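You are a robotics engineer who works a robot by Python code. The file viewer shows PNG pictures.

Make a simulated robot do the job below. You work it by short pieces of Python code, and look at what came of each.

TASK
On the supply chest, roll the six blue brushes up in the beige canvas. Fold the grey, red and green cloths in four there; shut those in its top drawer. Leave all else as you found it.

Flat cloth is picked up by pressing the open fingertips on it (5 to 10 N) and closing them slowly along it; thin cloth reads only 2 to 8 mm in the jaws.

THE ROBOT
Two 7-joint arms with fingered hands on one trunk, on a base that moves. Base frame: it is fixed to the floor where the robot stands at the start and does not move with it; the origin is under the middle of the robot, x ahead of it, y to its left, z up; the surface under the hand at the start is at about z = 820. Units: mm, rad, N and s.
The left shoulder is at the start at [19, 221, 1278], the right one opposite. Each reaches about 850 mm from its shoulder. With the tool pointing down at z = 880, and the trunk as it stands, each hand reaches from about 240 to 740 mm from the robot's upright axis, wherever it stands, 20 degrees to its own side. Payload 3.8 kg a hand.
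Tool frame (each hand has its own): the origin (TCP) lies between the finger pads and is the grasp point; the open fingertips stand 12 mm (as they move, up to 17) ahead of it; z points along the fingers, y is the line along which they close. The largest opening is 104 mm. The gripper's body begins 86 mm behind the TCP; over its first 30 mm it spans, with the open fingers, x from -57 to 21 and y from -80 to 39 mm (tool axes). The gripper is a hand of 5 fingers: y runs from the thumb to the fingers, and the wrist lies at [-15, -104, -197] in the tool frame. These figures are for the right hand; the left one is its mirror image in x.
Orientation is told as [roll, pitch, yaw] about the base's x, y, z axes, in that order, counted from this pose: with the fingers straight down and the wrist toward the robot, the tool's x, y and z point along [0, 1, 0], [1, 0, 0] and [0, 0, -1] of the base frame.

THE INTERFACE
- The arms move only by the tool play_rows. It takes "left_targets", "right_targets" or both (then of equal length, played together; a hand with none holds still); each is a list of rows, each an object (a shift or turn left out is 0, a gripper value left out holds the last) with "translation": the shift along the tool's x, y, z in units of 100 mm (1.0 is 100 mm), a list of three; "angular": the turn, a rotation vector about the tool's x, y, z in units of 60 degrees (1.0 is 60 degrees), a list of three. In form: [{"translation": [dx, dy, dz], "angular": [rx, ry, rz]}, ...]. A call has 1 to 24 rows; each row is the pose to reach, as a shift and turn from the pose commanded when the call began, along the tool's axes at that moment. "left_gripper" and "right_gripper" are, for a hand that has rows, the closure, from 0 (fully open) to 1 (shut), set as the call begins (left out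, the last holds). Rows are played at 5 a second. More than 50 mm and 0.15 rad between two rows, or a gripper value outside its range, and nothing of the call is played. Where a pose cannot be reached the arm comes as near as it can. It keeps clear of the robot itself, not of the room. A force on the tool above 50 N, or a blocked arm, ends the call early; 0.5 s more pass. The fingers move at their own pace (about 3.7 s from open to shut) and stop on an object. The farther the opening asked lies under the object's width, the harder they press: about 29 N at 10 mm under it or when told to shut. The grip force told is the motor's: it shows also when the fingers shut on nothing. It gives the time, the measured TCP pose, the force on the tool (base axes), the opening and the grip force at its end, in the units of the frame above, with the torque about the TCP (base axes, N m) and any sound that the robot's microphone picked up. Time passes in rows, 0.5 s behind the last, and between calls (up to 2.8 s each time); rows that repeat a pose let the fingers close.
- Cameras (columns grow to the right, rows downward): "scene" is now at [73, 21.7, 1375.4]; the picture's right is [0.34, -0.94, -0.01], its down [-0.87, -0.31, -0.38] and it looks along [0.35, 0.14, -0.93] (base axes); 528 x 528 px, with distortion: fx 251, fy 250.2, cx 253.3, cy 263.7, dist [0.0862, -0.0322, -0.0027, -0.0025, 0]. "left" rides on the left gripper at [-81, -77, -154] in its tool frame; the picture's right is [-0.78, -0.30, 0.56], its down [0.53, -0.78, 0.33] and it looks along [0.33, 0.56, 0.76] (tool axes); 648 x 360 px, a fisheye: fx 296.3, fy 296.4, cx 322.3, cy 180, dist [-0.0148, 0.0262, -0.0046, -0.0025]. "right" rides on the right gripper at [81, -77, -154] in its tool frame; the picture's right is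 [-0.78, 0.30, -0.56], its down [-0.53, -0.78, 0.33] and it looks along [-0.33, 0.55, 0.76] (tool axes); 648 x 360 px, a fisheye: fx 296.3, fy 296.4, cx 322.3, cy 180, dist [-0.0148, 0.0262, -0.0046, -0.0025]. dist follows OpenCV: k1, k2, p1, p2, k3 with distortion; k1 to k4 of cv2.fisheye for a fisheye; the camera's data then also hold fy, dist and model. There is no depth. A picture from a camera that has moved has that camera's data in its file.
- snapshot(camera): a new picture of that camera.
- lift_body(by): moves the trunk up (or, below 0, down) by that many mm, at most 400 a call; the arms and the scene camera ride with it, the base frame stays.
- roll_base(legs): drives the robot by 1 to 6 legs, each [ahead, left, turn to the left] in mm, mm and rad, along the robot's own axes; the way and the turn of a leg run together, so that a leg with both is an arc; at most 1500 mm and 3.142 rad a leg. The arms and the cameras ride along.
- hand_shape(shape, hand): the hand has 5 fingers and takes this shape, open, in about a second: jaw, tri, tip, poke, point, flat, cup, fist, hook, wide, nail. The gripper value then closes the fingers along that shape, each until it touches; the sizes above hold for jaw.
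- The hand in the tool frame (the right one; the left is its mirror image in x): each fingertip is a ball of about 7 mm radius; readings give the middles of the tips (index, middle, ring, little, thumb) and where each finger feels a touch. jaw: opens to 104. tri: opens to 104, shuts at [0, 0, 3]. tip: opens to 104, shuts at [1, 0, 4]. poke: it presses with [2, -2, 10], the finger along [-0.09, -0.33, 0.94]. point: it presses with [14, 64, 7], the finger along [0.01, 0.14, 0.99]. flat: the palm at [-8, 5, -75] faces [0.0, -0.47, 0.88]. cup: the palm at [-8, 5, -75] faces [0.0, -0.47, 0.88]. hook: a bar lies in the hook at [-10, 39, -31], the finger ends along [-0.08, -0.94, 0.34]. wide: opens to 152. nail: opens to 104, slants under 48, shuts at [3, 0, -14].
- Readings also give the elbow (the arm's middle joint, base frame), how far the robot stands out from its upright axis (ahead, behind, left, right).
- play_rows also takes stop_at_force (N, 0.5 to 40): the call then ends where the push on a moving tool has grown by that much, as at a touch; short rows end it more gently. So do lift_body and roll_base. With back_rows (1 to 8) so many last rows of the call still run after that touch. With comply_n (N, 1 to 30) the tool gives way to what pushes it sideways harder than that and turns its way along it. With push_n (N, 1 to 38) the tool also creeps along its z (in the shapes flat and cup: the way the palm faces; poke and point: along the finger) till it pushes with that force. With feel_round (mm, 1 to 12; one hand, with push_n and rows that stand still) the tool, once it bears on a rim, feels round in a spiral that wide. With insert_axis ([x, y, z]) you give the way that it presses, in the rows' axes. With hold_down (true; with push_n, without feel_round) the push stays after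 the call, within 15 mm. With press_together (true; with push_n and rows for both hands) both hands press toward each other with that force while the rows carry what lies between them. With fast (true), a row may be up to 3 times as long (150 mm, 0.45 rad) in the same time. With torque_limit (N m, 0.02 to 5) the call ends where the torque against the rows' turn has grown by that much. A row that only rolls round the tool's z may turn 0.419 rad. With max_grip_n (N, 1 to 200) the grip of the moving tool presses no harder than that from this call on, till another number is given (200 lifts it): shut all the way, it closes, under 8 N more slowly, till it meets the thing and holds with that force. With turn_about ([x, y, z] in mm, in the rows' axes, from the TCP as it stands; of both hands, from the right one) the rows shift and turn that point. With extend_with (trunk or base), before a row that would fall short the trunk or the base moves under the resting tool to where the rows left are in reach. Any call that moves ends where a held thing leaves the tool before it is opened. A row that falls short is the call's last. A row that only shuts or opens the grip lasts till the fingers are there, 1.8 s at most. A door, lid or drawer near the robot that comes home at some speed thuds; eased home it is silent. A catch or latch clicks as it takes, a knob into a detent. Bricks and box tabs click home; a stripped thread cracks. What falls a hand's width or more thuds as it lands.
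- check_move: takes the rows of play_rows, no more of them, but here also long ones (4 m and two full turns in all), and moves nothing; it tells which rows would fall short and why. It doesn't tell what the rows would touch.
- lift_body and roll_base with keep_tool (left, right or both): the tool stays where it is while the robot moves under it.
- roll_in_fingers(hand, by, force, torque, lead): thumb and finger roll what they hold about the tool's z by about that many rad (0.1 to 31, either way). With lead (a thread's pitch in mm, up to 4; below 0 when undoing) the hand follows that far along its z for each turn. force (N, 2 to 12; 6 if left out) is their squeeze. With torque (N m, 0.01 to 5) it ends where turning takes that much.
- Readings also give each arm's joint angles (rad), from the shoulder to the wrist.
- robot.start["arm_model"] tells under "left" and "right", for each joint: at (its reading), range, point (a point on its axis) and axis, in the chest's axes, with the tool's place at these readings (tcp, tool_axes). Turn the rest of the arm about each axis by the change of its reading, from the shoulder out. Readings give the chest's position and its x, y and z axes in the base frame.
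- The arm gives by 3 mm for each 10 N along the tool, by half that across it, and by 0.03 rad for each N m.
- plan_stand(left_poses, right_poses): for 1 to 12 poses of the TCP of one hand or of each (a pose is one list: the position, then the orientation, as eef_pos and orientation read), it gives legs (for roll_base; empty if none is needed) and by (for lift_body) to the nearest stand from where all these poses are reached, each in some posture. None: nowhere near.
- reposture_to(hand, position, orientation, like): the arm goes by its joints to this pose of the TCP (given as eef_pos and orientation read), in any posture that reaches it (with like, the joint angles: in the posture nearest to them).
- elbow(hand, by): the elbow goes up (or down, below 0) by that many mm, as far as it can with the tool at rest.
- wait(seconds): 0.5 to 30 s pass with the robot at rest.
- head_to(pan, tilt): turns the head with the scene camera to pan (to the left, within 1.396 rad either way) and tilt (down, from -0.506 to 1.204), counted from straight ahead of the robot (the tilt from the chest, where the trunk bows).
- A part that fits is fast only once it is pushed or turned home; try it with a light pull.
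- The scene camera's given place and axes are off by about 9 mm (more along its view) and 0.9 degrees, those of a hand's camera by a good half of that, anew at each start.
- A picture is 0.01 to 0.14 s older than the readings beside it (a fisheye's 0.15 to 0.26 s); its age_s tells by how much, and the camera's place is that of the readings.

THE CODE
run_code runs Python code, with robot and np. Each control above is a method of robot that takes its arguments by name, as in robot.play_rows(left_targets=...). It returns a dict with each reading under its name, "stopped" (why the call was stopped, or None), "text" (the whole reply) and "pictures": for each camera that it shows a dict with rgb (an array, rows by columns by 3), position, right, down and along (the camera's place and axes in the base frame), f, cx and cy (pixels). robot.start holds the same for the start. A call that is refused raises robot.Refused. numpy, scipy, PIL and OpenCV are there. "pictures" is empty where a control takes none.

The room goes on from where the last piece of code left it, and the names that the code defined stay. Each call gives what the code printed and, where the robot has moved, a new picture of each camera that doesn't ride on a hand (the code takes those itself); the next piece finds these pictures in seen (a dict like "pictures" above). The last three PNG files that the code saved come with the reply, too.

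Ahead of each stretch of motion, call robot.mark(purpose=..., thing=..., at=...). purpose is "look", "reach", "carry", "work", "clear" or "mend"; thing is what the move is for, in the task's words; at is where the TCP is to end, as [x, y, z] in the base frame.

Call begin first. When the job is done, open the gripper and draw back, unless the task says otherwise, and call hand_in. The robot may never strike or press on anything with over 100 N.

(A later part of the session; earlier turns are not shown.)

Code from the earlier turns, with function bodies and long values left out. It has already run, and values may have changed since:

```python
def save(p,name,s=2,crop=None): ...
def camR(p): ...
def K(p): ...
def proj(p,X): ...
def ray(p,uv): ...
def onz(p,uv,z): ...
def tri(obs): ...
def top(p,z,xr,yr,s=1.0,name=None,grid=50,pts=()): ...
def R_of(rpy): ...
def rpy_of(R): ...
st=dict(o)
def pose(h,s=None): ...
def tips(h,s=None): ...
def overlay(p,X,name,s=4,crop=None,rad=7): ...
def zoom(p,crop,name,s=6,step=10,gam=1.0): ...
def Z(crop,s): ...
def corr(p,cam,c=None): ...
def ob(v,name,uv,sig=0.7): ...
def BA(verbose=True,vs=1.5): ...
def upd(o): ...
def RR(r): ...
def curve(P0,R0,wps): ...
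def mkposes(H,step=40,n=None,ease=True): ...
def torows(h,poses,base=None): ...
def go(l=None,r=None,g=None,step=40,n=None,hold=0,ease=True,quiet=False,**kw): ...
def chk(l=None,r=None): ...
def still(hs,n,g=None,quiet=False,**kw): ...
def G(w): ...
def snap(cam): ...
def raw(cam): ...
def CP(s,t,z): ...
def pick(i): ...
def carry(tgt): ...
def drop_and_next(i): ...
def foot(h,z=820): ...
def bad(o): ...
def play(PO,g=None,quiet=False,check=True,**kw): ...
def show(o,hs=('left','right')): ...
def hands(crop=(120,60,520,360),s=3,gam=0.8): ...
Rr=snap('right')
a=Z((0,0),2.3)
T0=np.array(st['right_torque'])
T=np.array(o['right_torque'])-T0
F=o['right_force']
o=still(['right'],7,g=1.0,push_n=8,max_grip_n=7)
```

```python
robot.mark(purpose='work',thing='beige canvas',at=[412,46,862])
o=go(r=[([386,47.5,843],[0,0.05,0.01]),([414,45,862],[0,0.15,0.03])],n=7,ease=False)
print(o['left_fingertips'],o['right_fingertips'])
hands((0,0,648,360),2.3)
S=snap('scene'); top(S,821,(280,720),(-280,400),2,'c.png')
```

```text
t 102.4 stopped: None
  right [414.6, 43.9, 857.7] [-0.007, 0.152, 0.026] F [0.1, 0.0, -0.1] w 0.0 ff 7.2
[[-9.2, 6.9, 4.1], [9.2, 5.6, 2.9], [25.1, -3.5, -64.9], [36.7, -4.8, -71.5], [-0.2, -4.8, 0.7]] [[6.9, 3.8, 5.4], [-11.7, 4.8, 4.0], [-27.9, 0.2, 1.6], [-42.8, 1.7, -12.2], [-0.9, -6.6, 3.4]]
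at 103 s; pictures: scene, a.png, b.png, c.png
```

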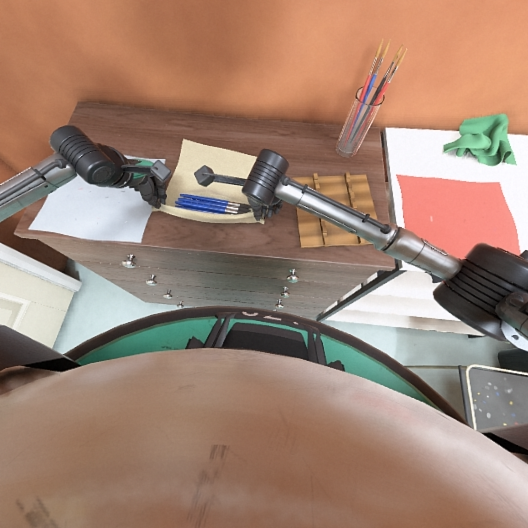

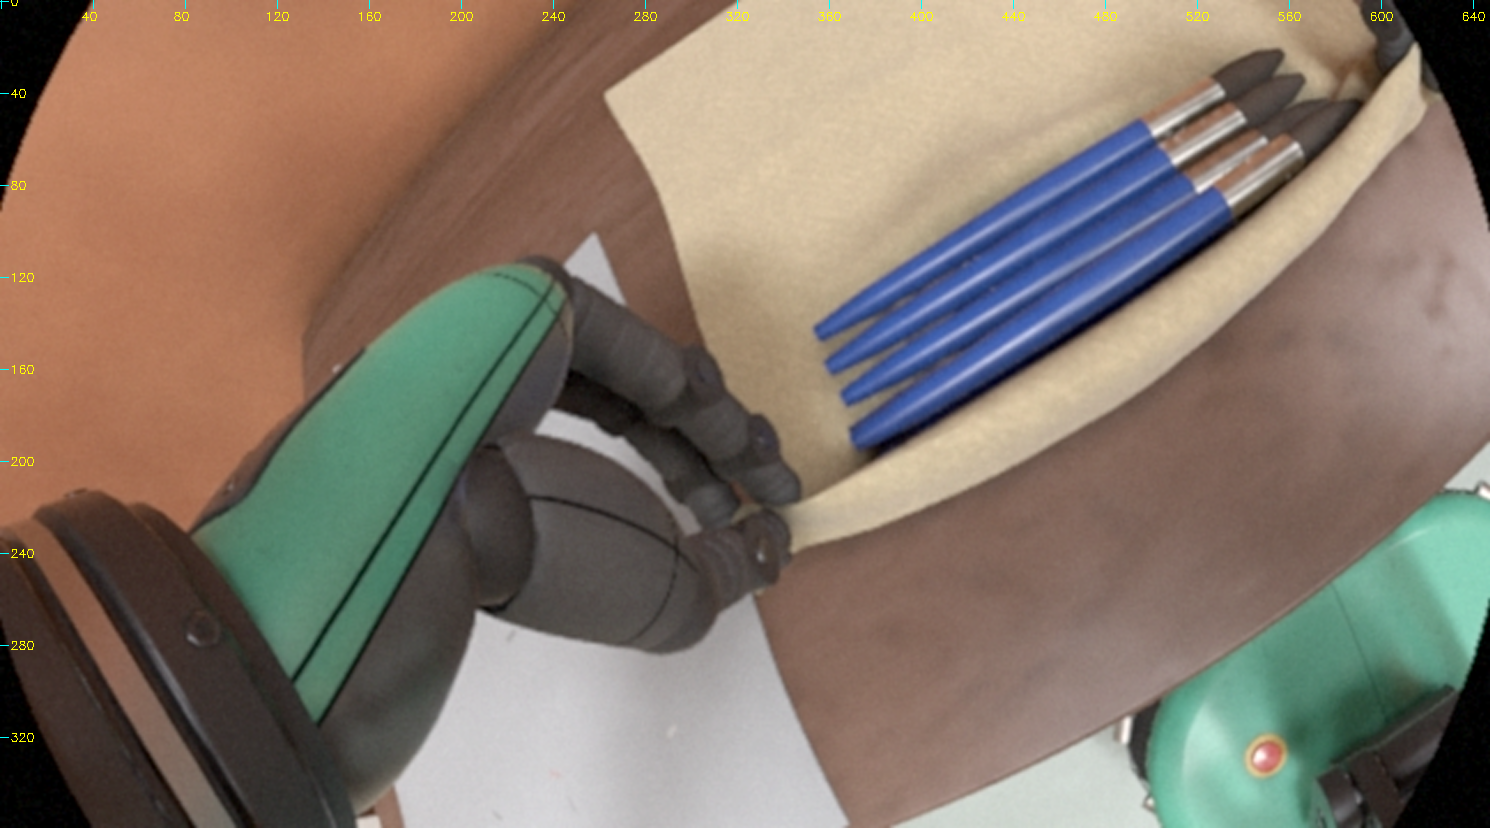

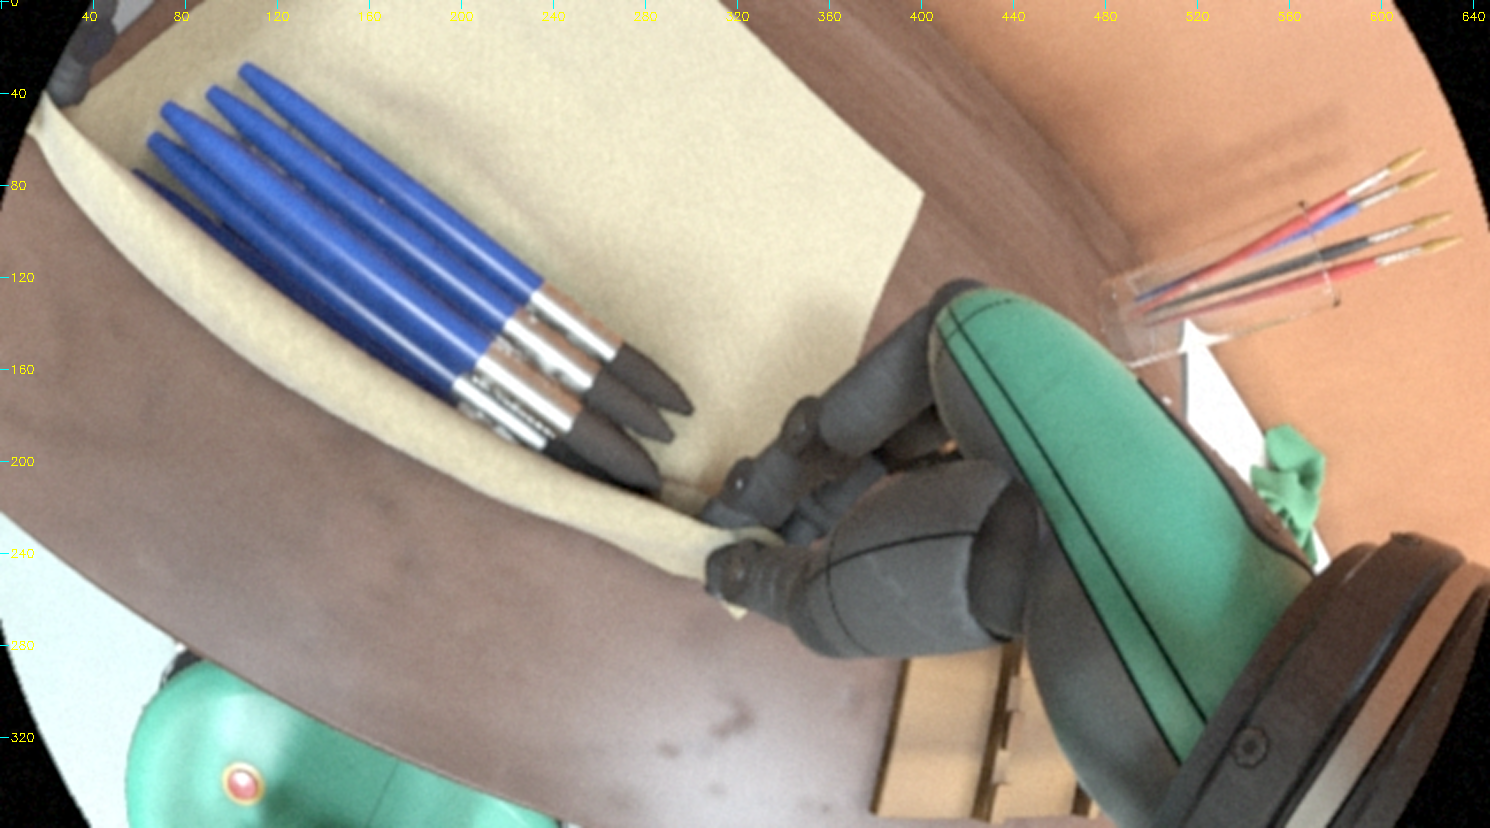

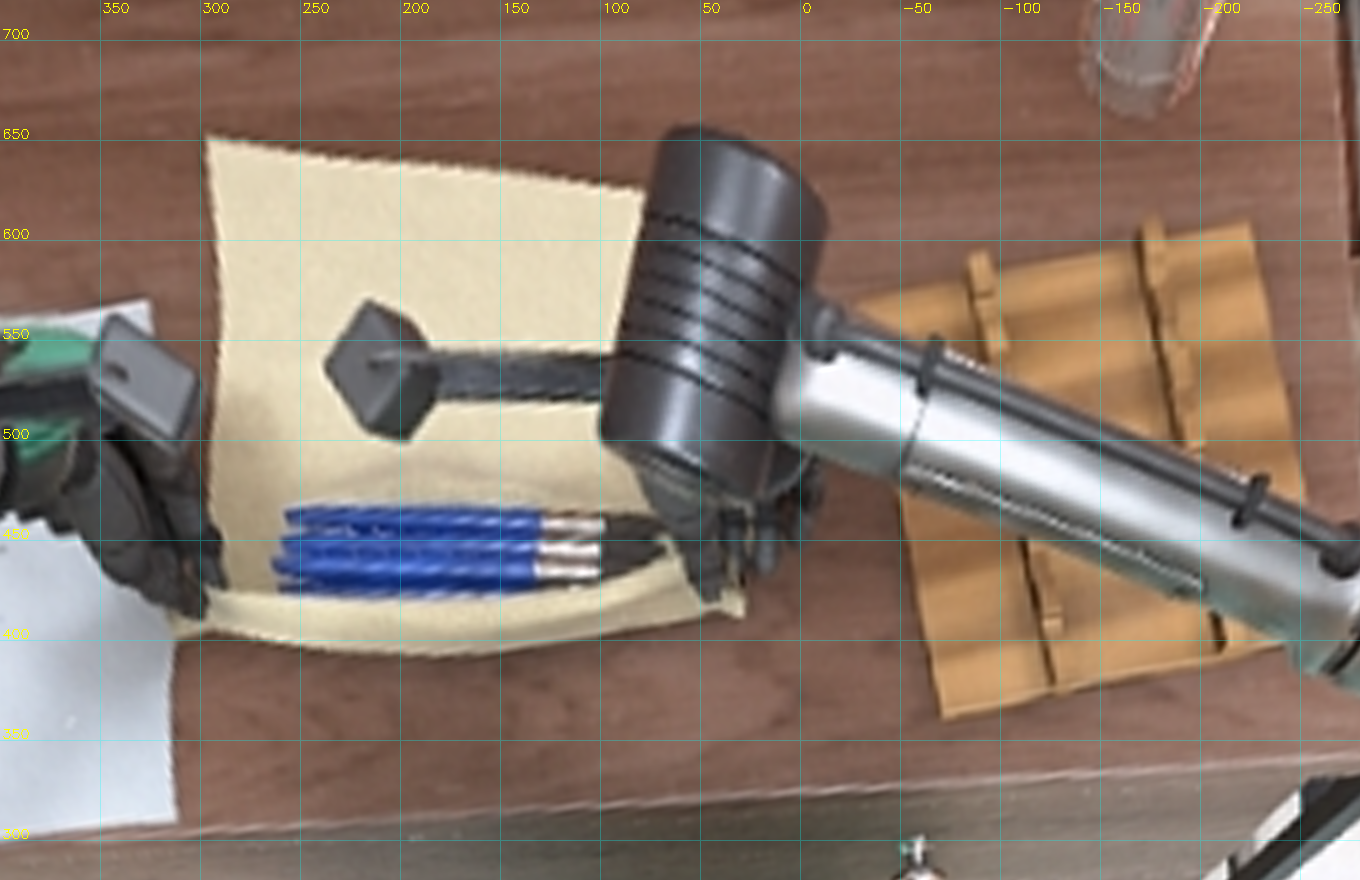

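```python
print('FR',onz(snap('right'),Z((0,0),2.3)(922,192),820),'FL',onz(snap('left'),Z((0,0),2.3)(605,93),820))
CY=-0.11; cu=np.array([np.cos(CY),np.sin(CY),0]); cv_=np.array([-np.sin(CY),np.cos(CY),0])
robot.mark(purpose='work',thing='beige canvas',at=[428,41,880])
o=go(l=[([456,284,882],[0,0.25,-0.08])],r=[([426,40,882],[0,0.25,-0.08])],n=9,ease=False)
print(o['left_fingertips'],o['right_fingertips'])
hands((0,0,648,360),2.3)
S=snap('scene'); top(S,821,(280,720),(-280,400),2,'c.png')
```

```text
FR [[627.601  11.642 820.   ]] FL [[662.792 299.264 820.   ]]
t 105.1 stopped: None
  left [456.9, 284.0, 881.8] [-0.004, 0.251, -0.082] F [-0.2, 0.1, -0.4] w 2.0 ff 14.0
  right [426.2, 40.2, 881.6] [-0.001, 0.246, -0.076] F [0.2, 0.2, -0.2] w 0.0 ff 6.7
[[-9.2, 6.9, 4.1], [9.2, 5.6, 2.9], [25.1, -3.5, -64.9], [36.7, -4.8, -71.5], [-0.2, -4.8, 0.7]] [[6.9, 3.8, 5.4], [-11.7, 4.8, 4.0], [-27.9, 0.2, 1.6], [-42.8, 1.7, -12.2], [-0.9, -6.6, 3.4]]
at 106 s; pictures: scene, a.png, b.png, c.png
```

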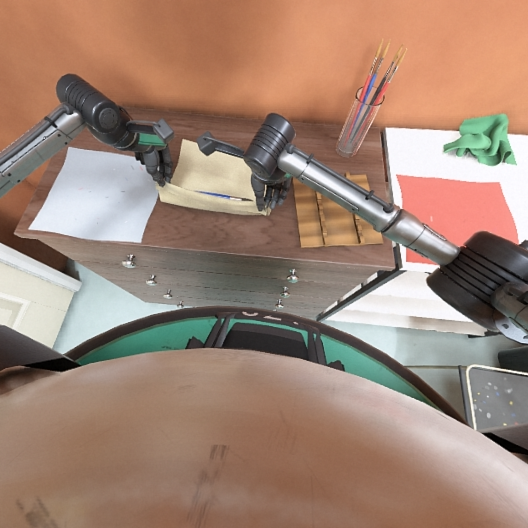

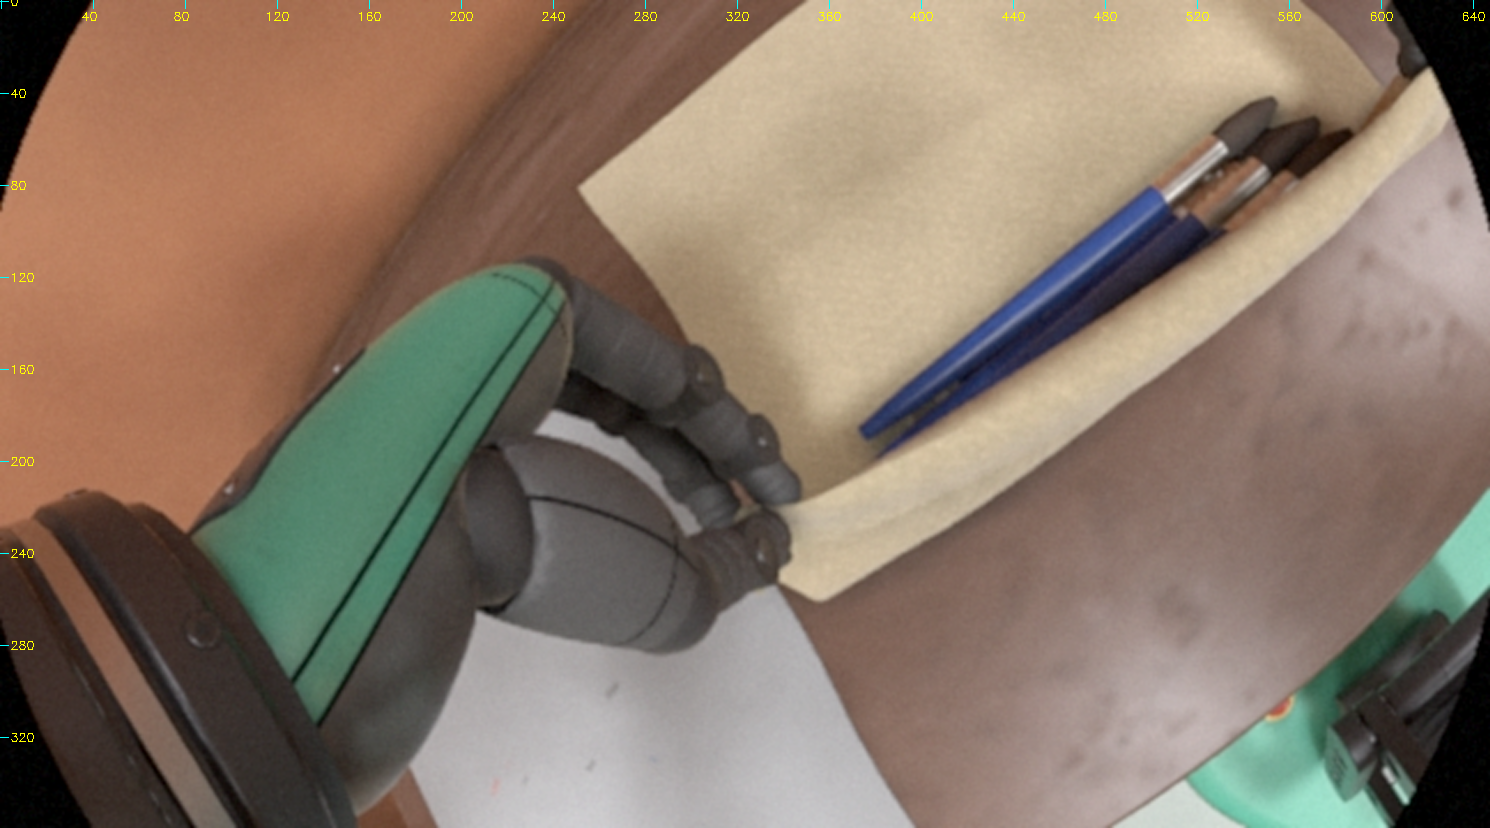

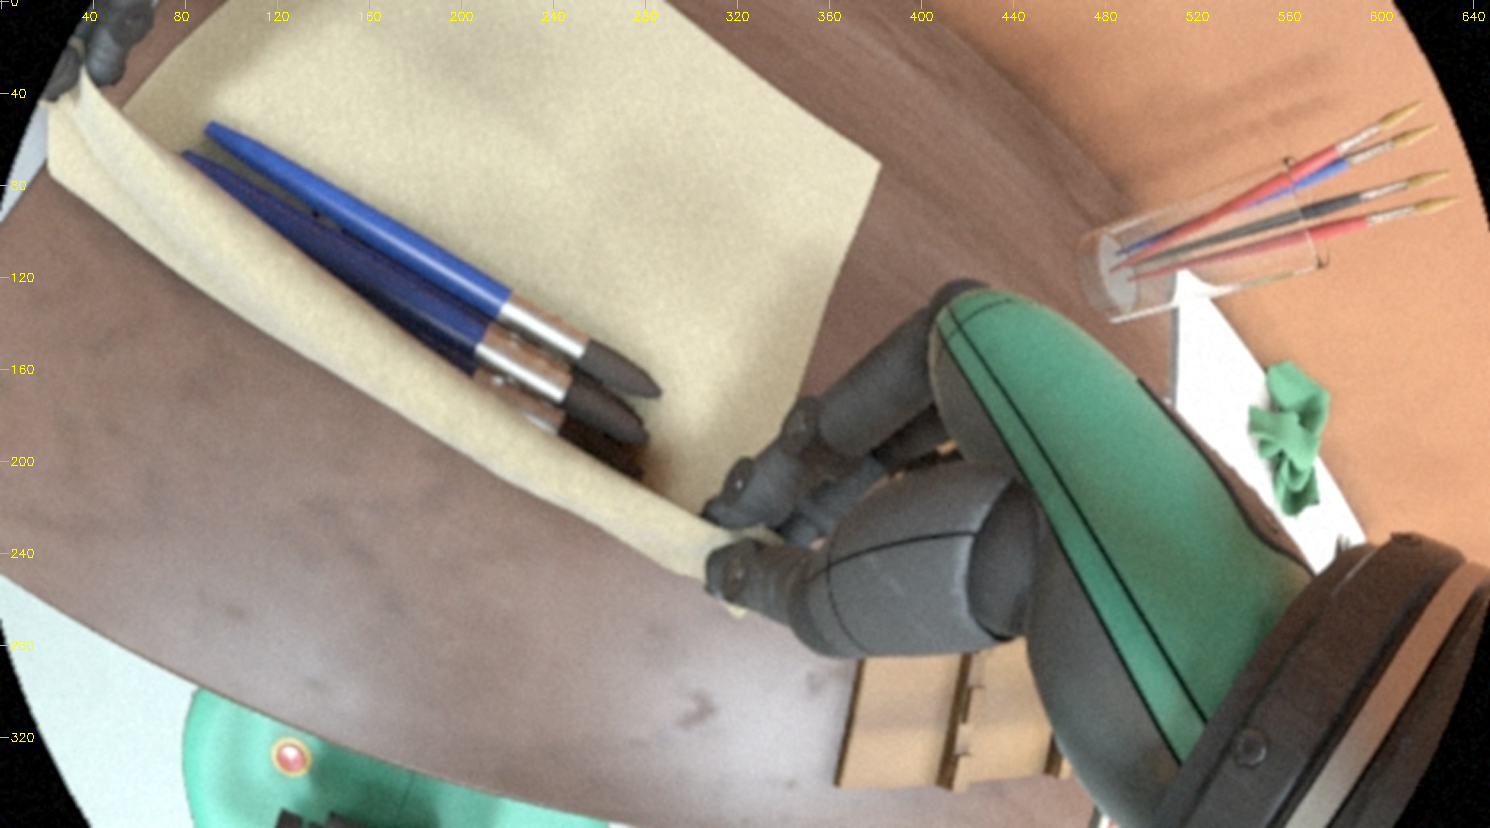

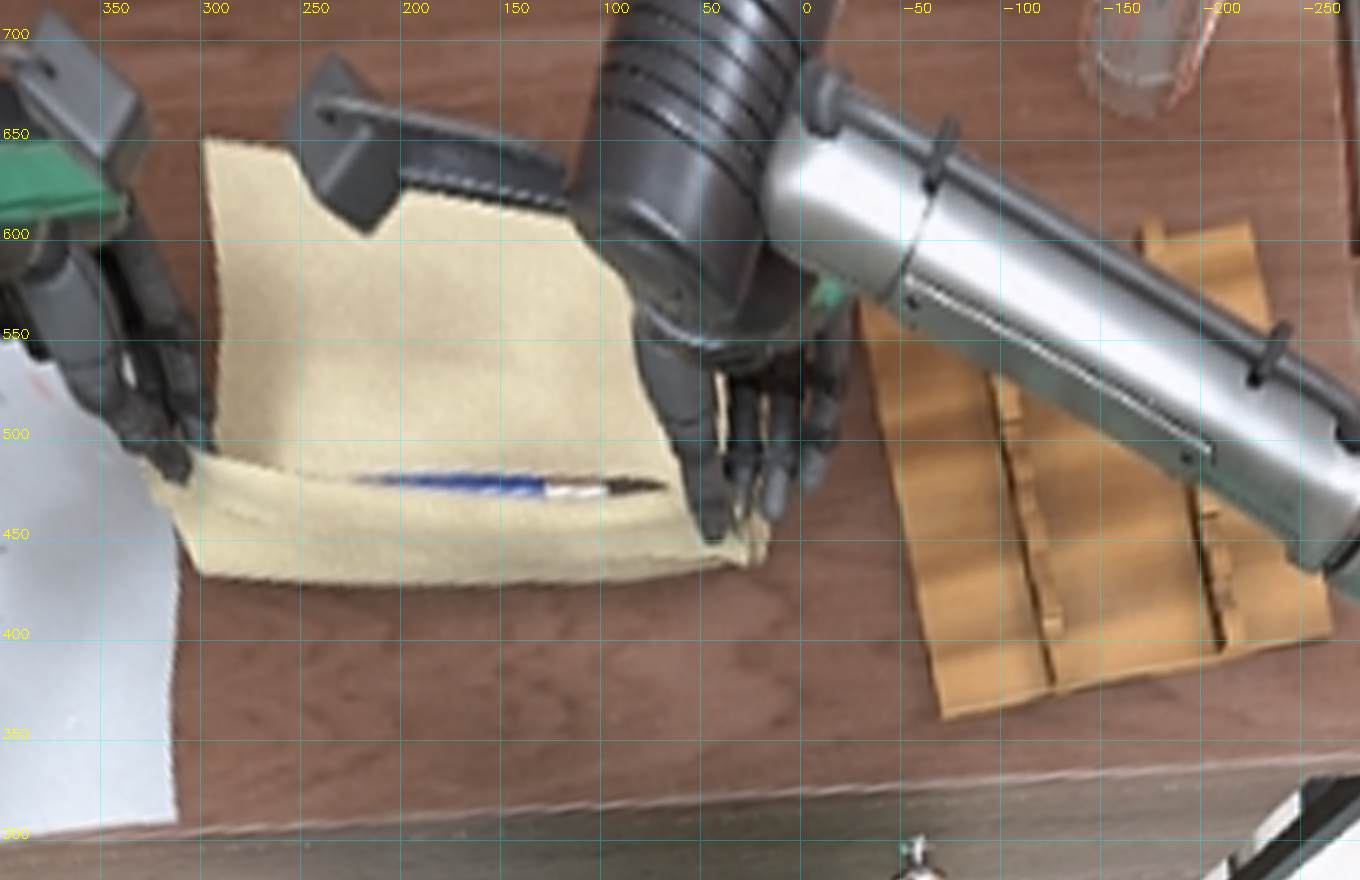

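```python
robot.mark(purpose='work',thing='beige canvas',at=[450,39,855])
o=go(l=[([487,282,877],[0,0.4,-0.11]),([506,279,855],[0,0.55,-0.13])],r=[([434,40,870],[0,0.4,-0.11]),([450,39,855],[0,0.55,-0.13])],n=10,ease=False)
print(o['left_fingertips'],o['right_fingertips'],st['left_joint angles'],st['right_joint angles'])
hands((0,0,648,360),2.3)
S=snap('scene'); top(S,821,(280,720),(-280,400),2,'c.png')
```

```text
t 108.9 stopped: None
  left [505.6, 279.7, 854.4] [0.009, 0.548, -0.127] F [-0.3, -0.5, -0.2] w 1.8 ff 14.1
  right [449.7, 38.9, 855.1] [0.007, 0.552, -0.124] F [0.1, 0.2, 0.6] w 0.0 ff 6.8
[[-9.2, 6.9, 4.1], [9.2, 5.6, 2.9], [25.1, -3.5, -64.9], [36.7, -4.8, -71.5], [-0.2, -4.8, 0.7]] [[6.9, 3.8, 5.4], [-11.7, 4.8, 4.0], [-27.9, 0.2, 1.6], [-42.8, 1.7, -12.2], [-0.9, -6.6, 3.4]] [0.721, 0.567, -0.648, 1.203, 0.773, -1.482, 0.154] [0.836, 0.094, -1.052, 1.218, 0.644, -1.559, 1.021]
at 109 s; pictures: scene, a.png, b.png, c.png
```

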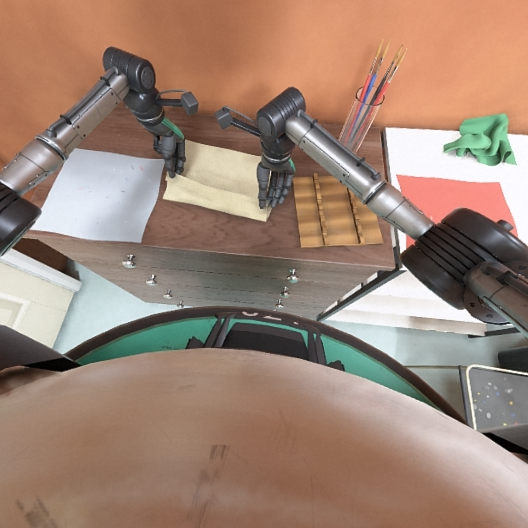

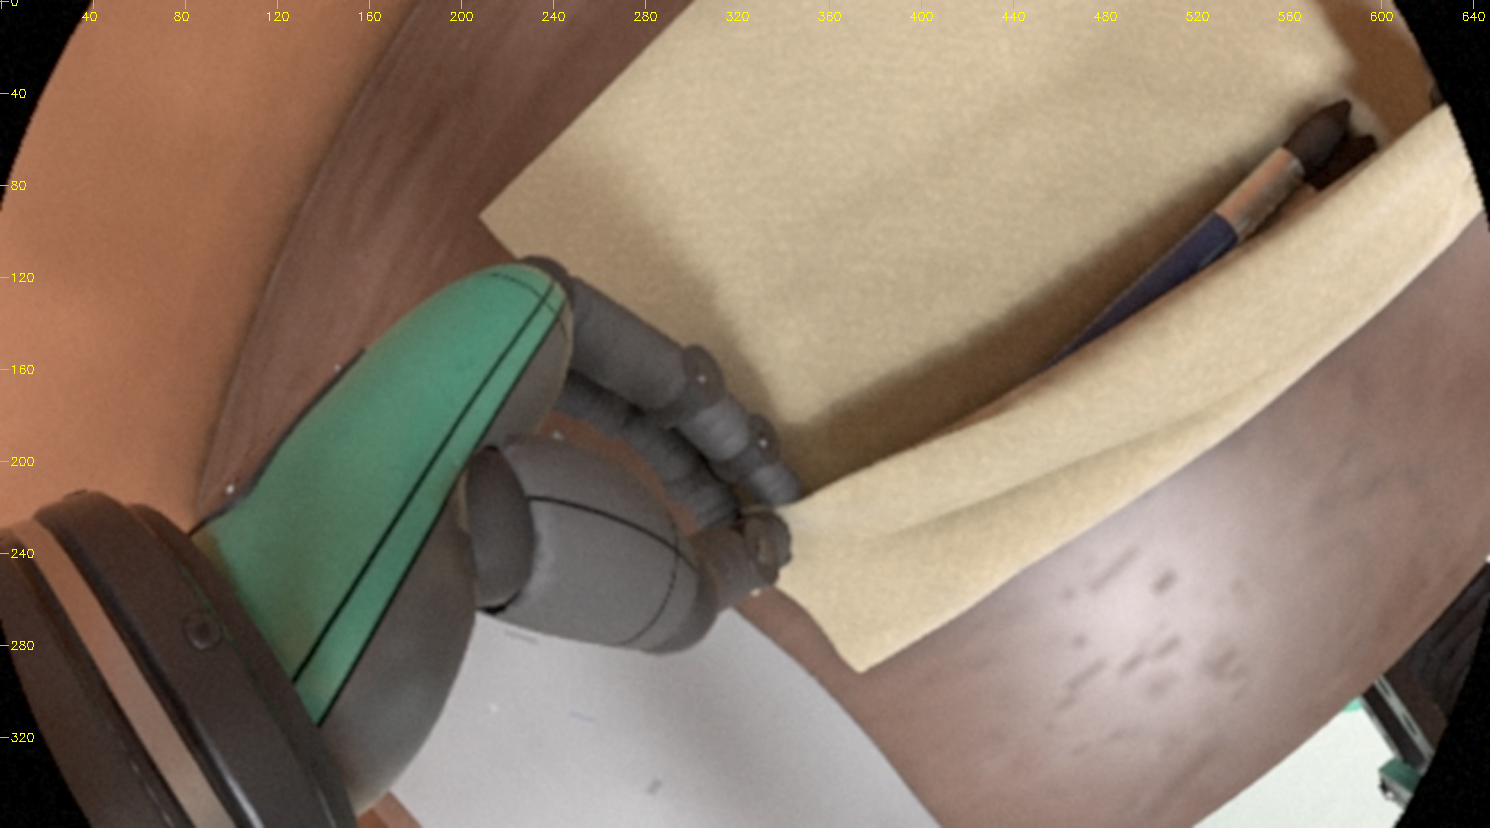

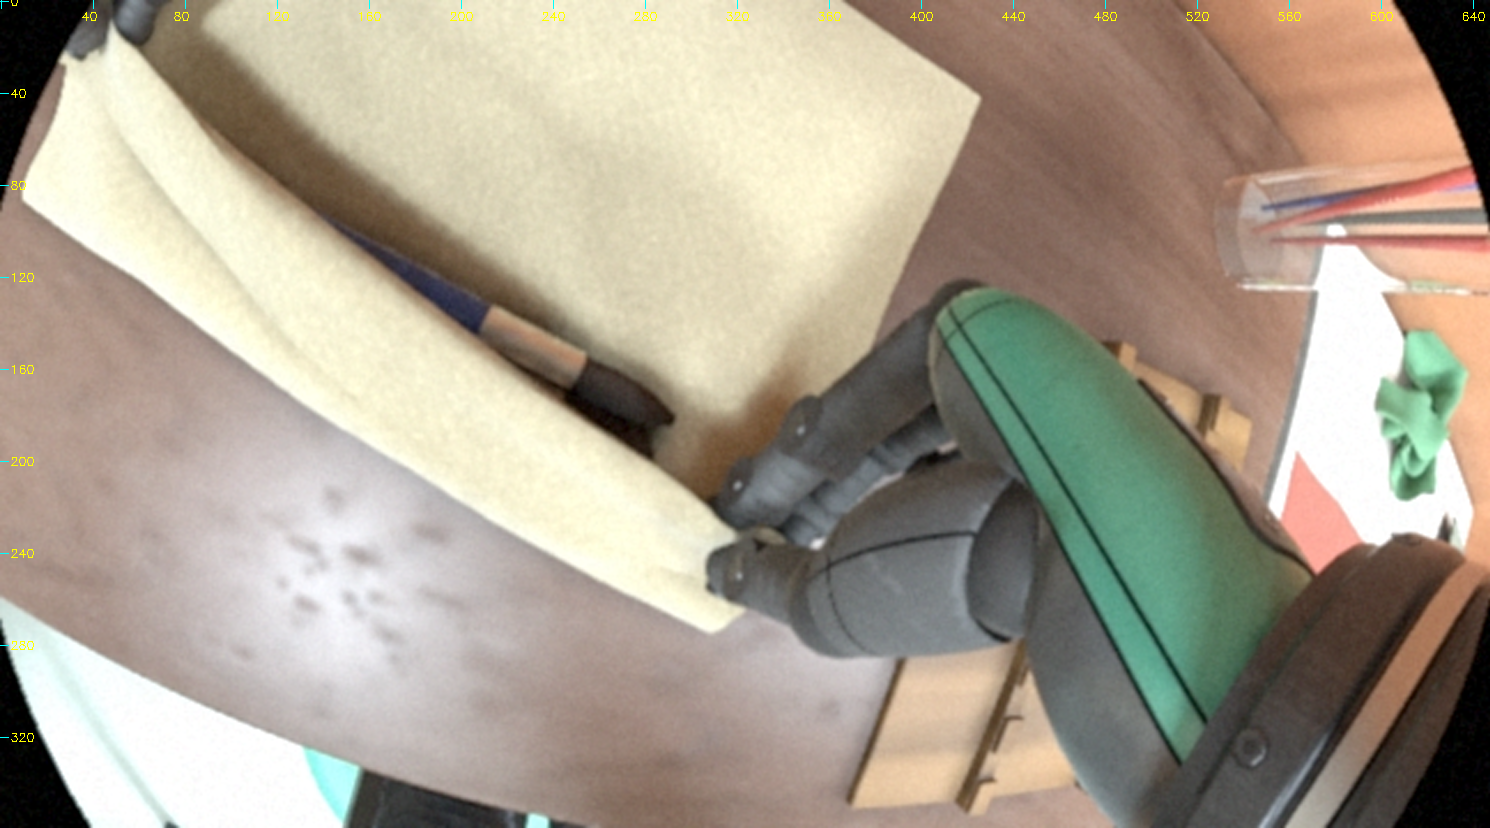

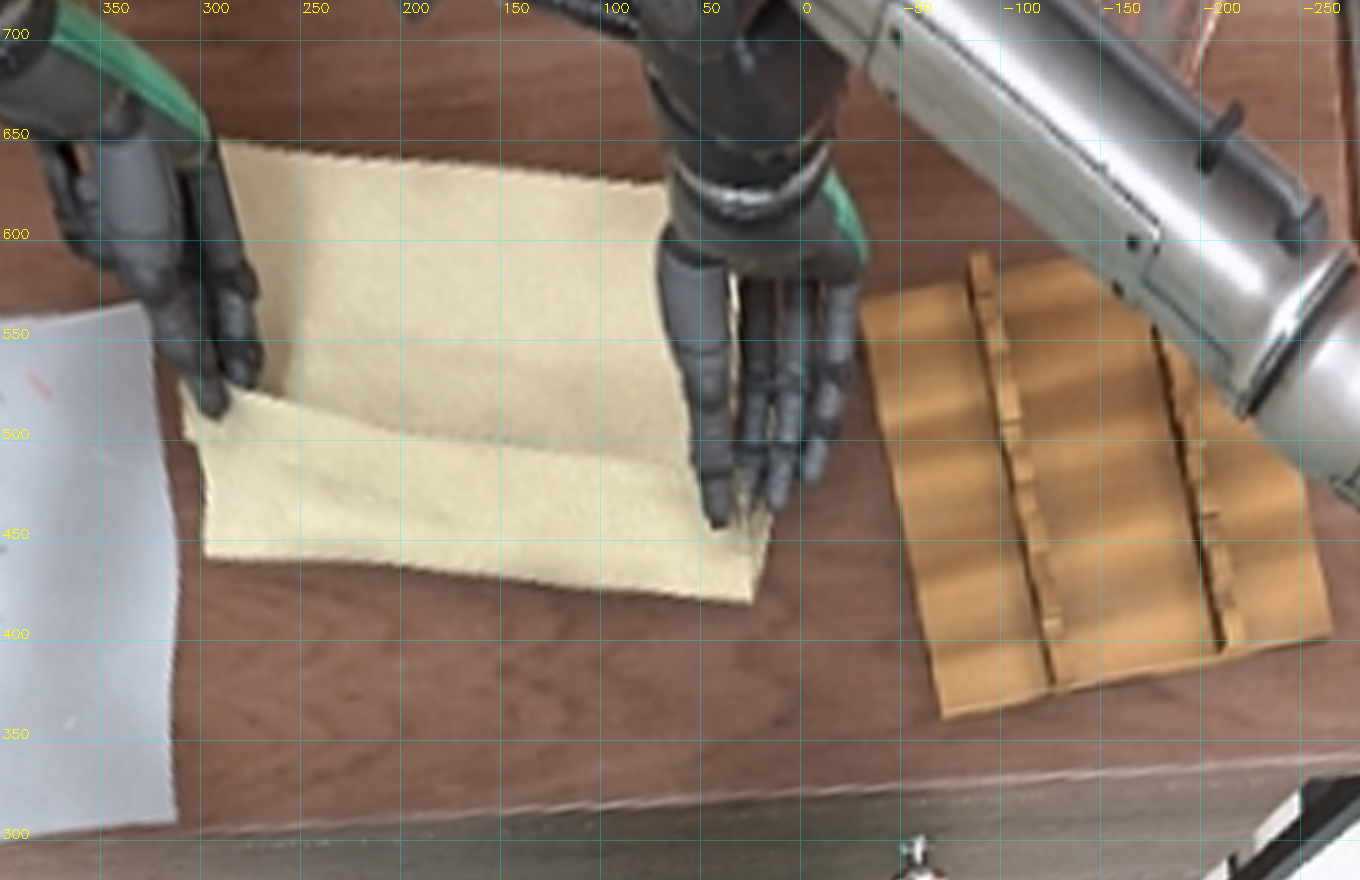

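```python
robot.mark(purpose='clear',thing='beige canvas',at=[465,39,905])
o=still(['left','right'],2,g=G(26),quiet=True)
PL,_=pose('left');PR,_=pose('right')
o=go(l=[(PL+[8,0,20],None),(PL+[15,15,52],None)],r=[(PR+[8,0,20],None),(PR+[15,-5,52],None)],n=5)
hands((0,0,648,360),2.3)
S=snap('scene'); top(S,821,(280,720),(-280,400),2,'c.png')
```

```text
t 111.5 stopped: None
  left [520.7, 294.5, 906.2] [0.009, 0.546, -0.127] F [-0.2, -0.4, -0.5] w 25.8 ff 0.0
  right [465.0, 34.0, 907.2] [0.007, 0.551, -0.126] F [-0.1, 0.2, 0.9] w 28.1 ff 0.0
at 111 s; pictures: scene, a.png, b.png, c.png
```

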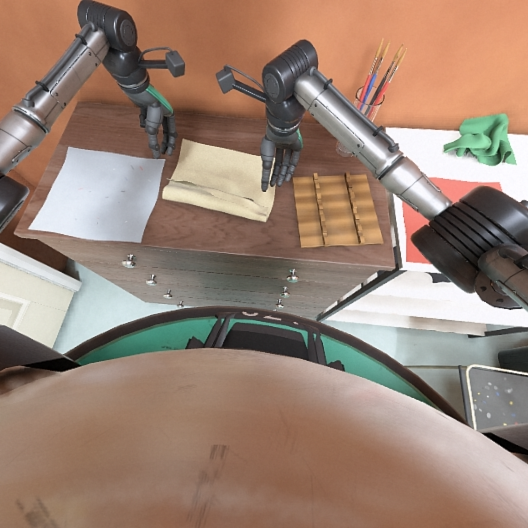

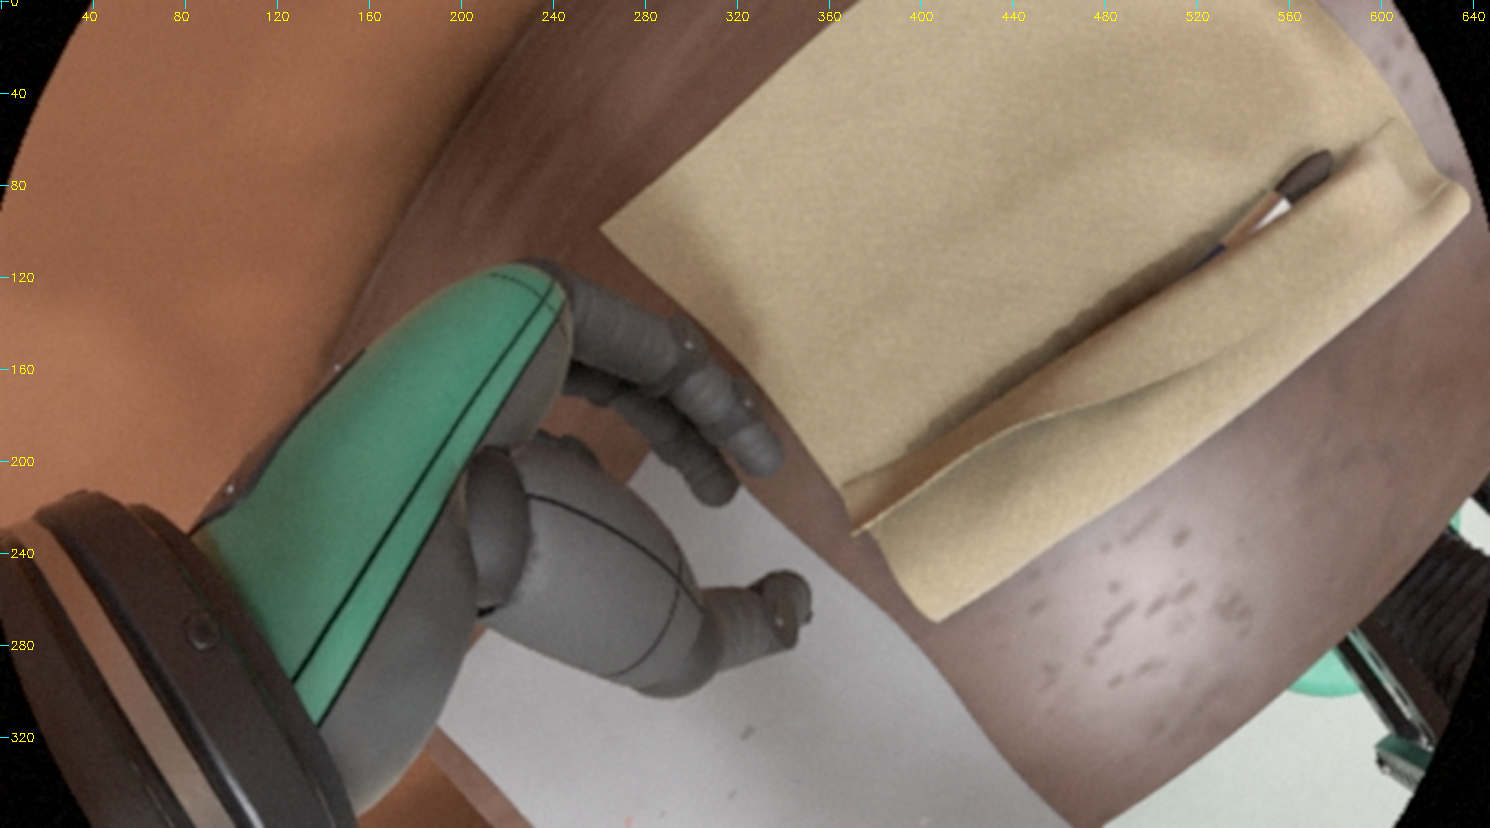

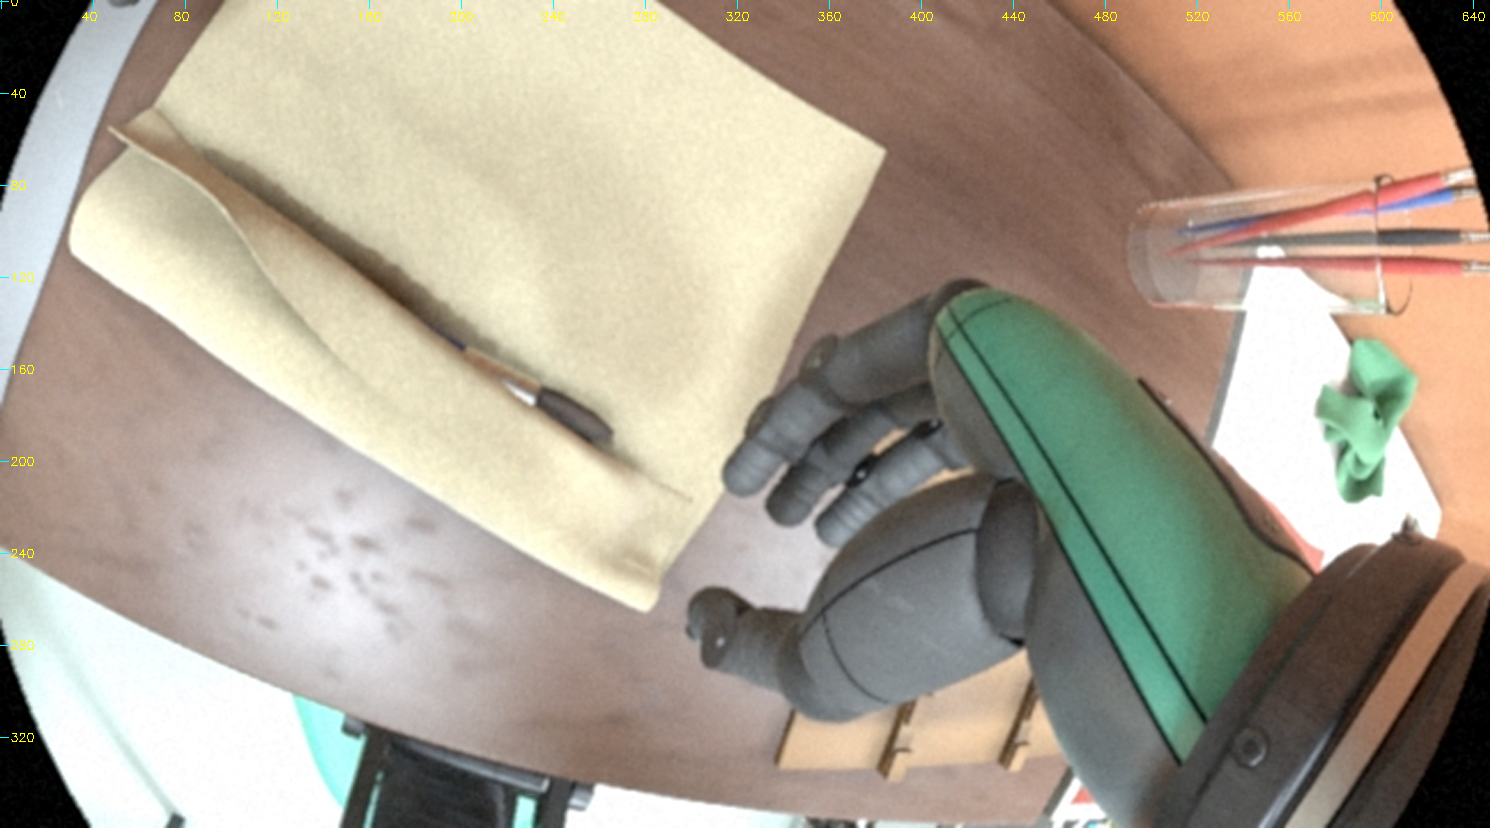

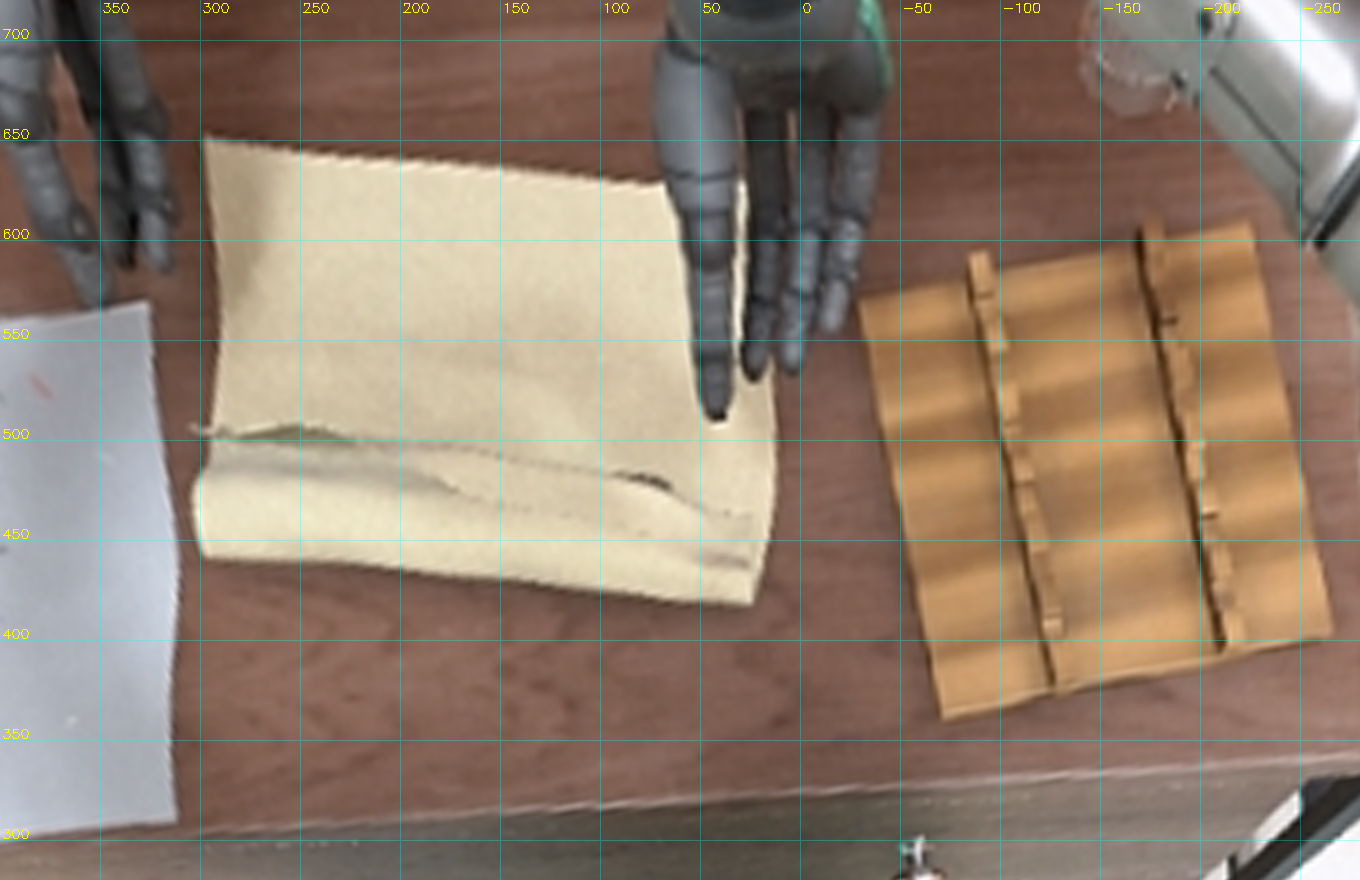

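```python
show(st)
Lr=raw('left');Rr=raw('right');Sr=raw('scene')
zoom(Lr,(350,30,648,290),'a.png',4.5,20,1.3)
zoom(Rr,(10,30,330,290),'b.png',4.5,20,1.8)
zoom(Sr,(150,130,290,235),'c.png',10,10,1.8)
```

```text
t 111.5 stopped: None
  left [520.7, 294.5, 906.2] [0.009, 0.546, -0.127] F [-0.2, -0.4, -0.5] w 25.8 ff 0.0
  right [465.0, 34.0, 907.2] [0.007, 0.551, -0.126] F [-0.1, 0.2, 0.9] w 28.1 ff 0.0
  * right_touch [None, None, None, None, [2.7, -25.1, 11.8]]
  * left_mean force [-0.44, -0.29, -0.2]
  * right_mean force [-0.01, 0.29, 0.9]
  * left hand out of reach, approached as far as the arm can row 2 (row 2: joint 4 at its end (1 is at the shoulder); short by 14.0 mm and 0.0 rad)
at 111 s; pictures: a.png, b.png, c.png
```

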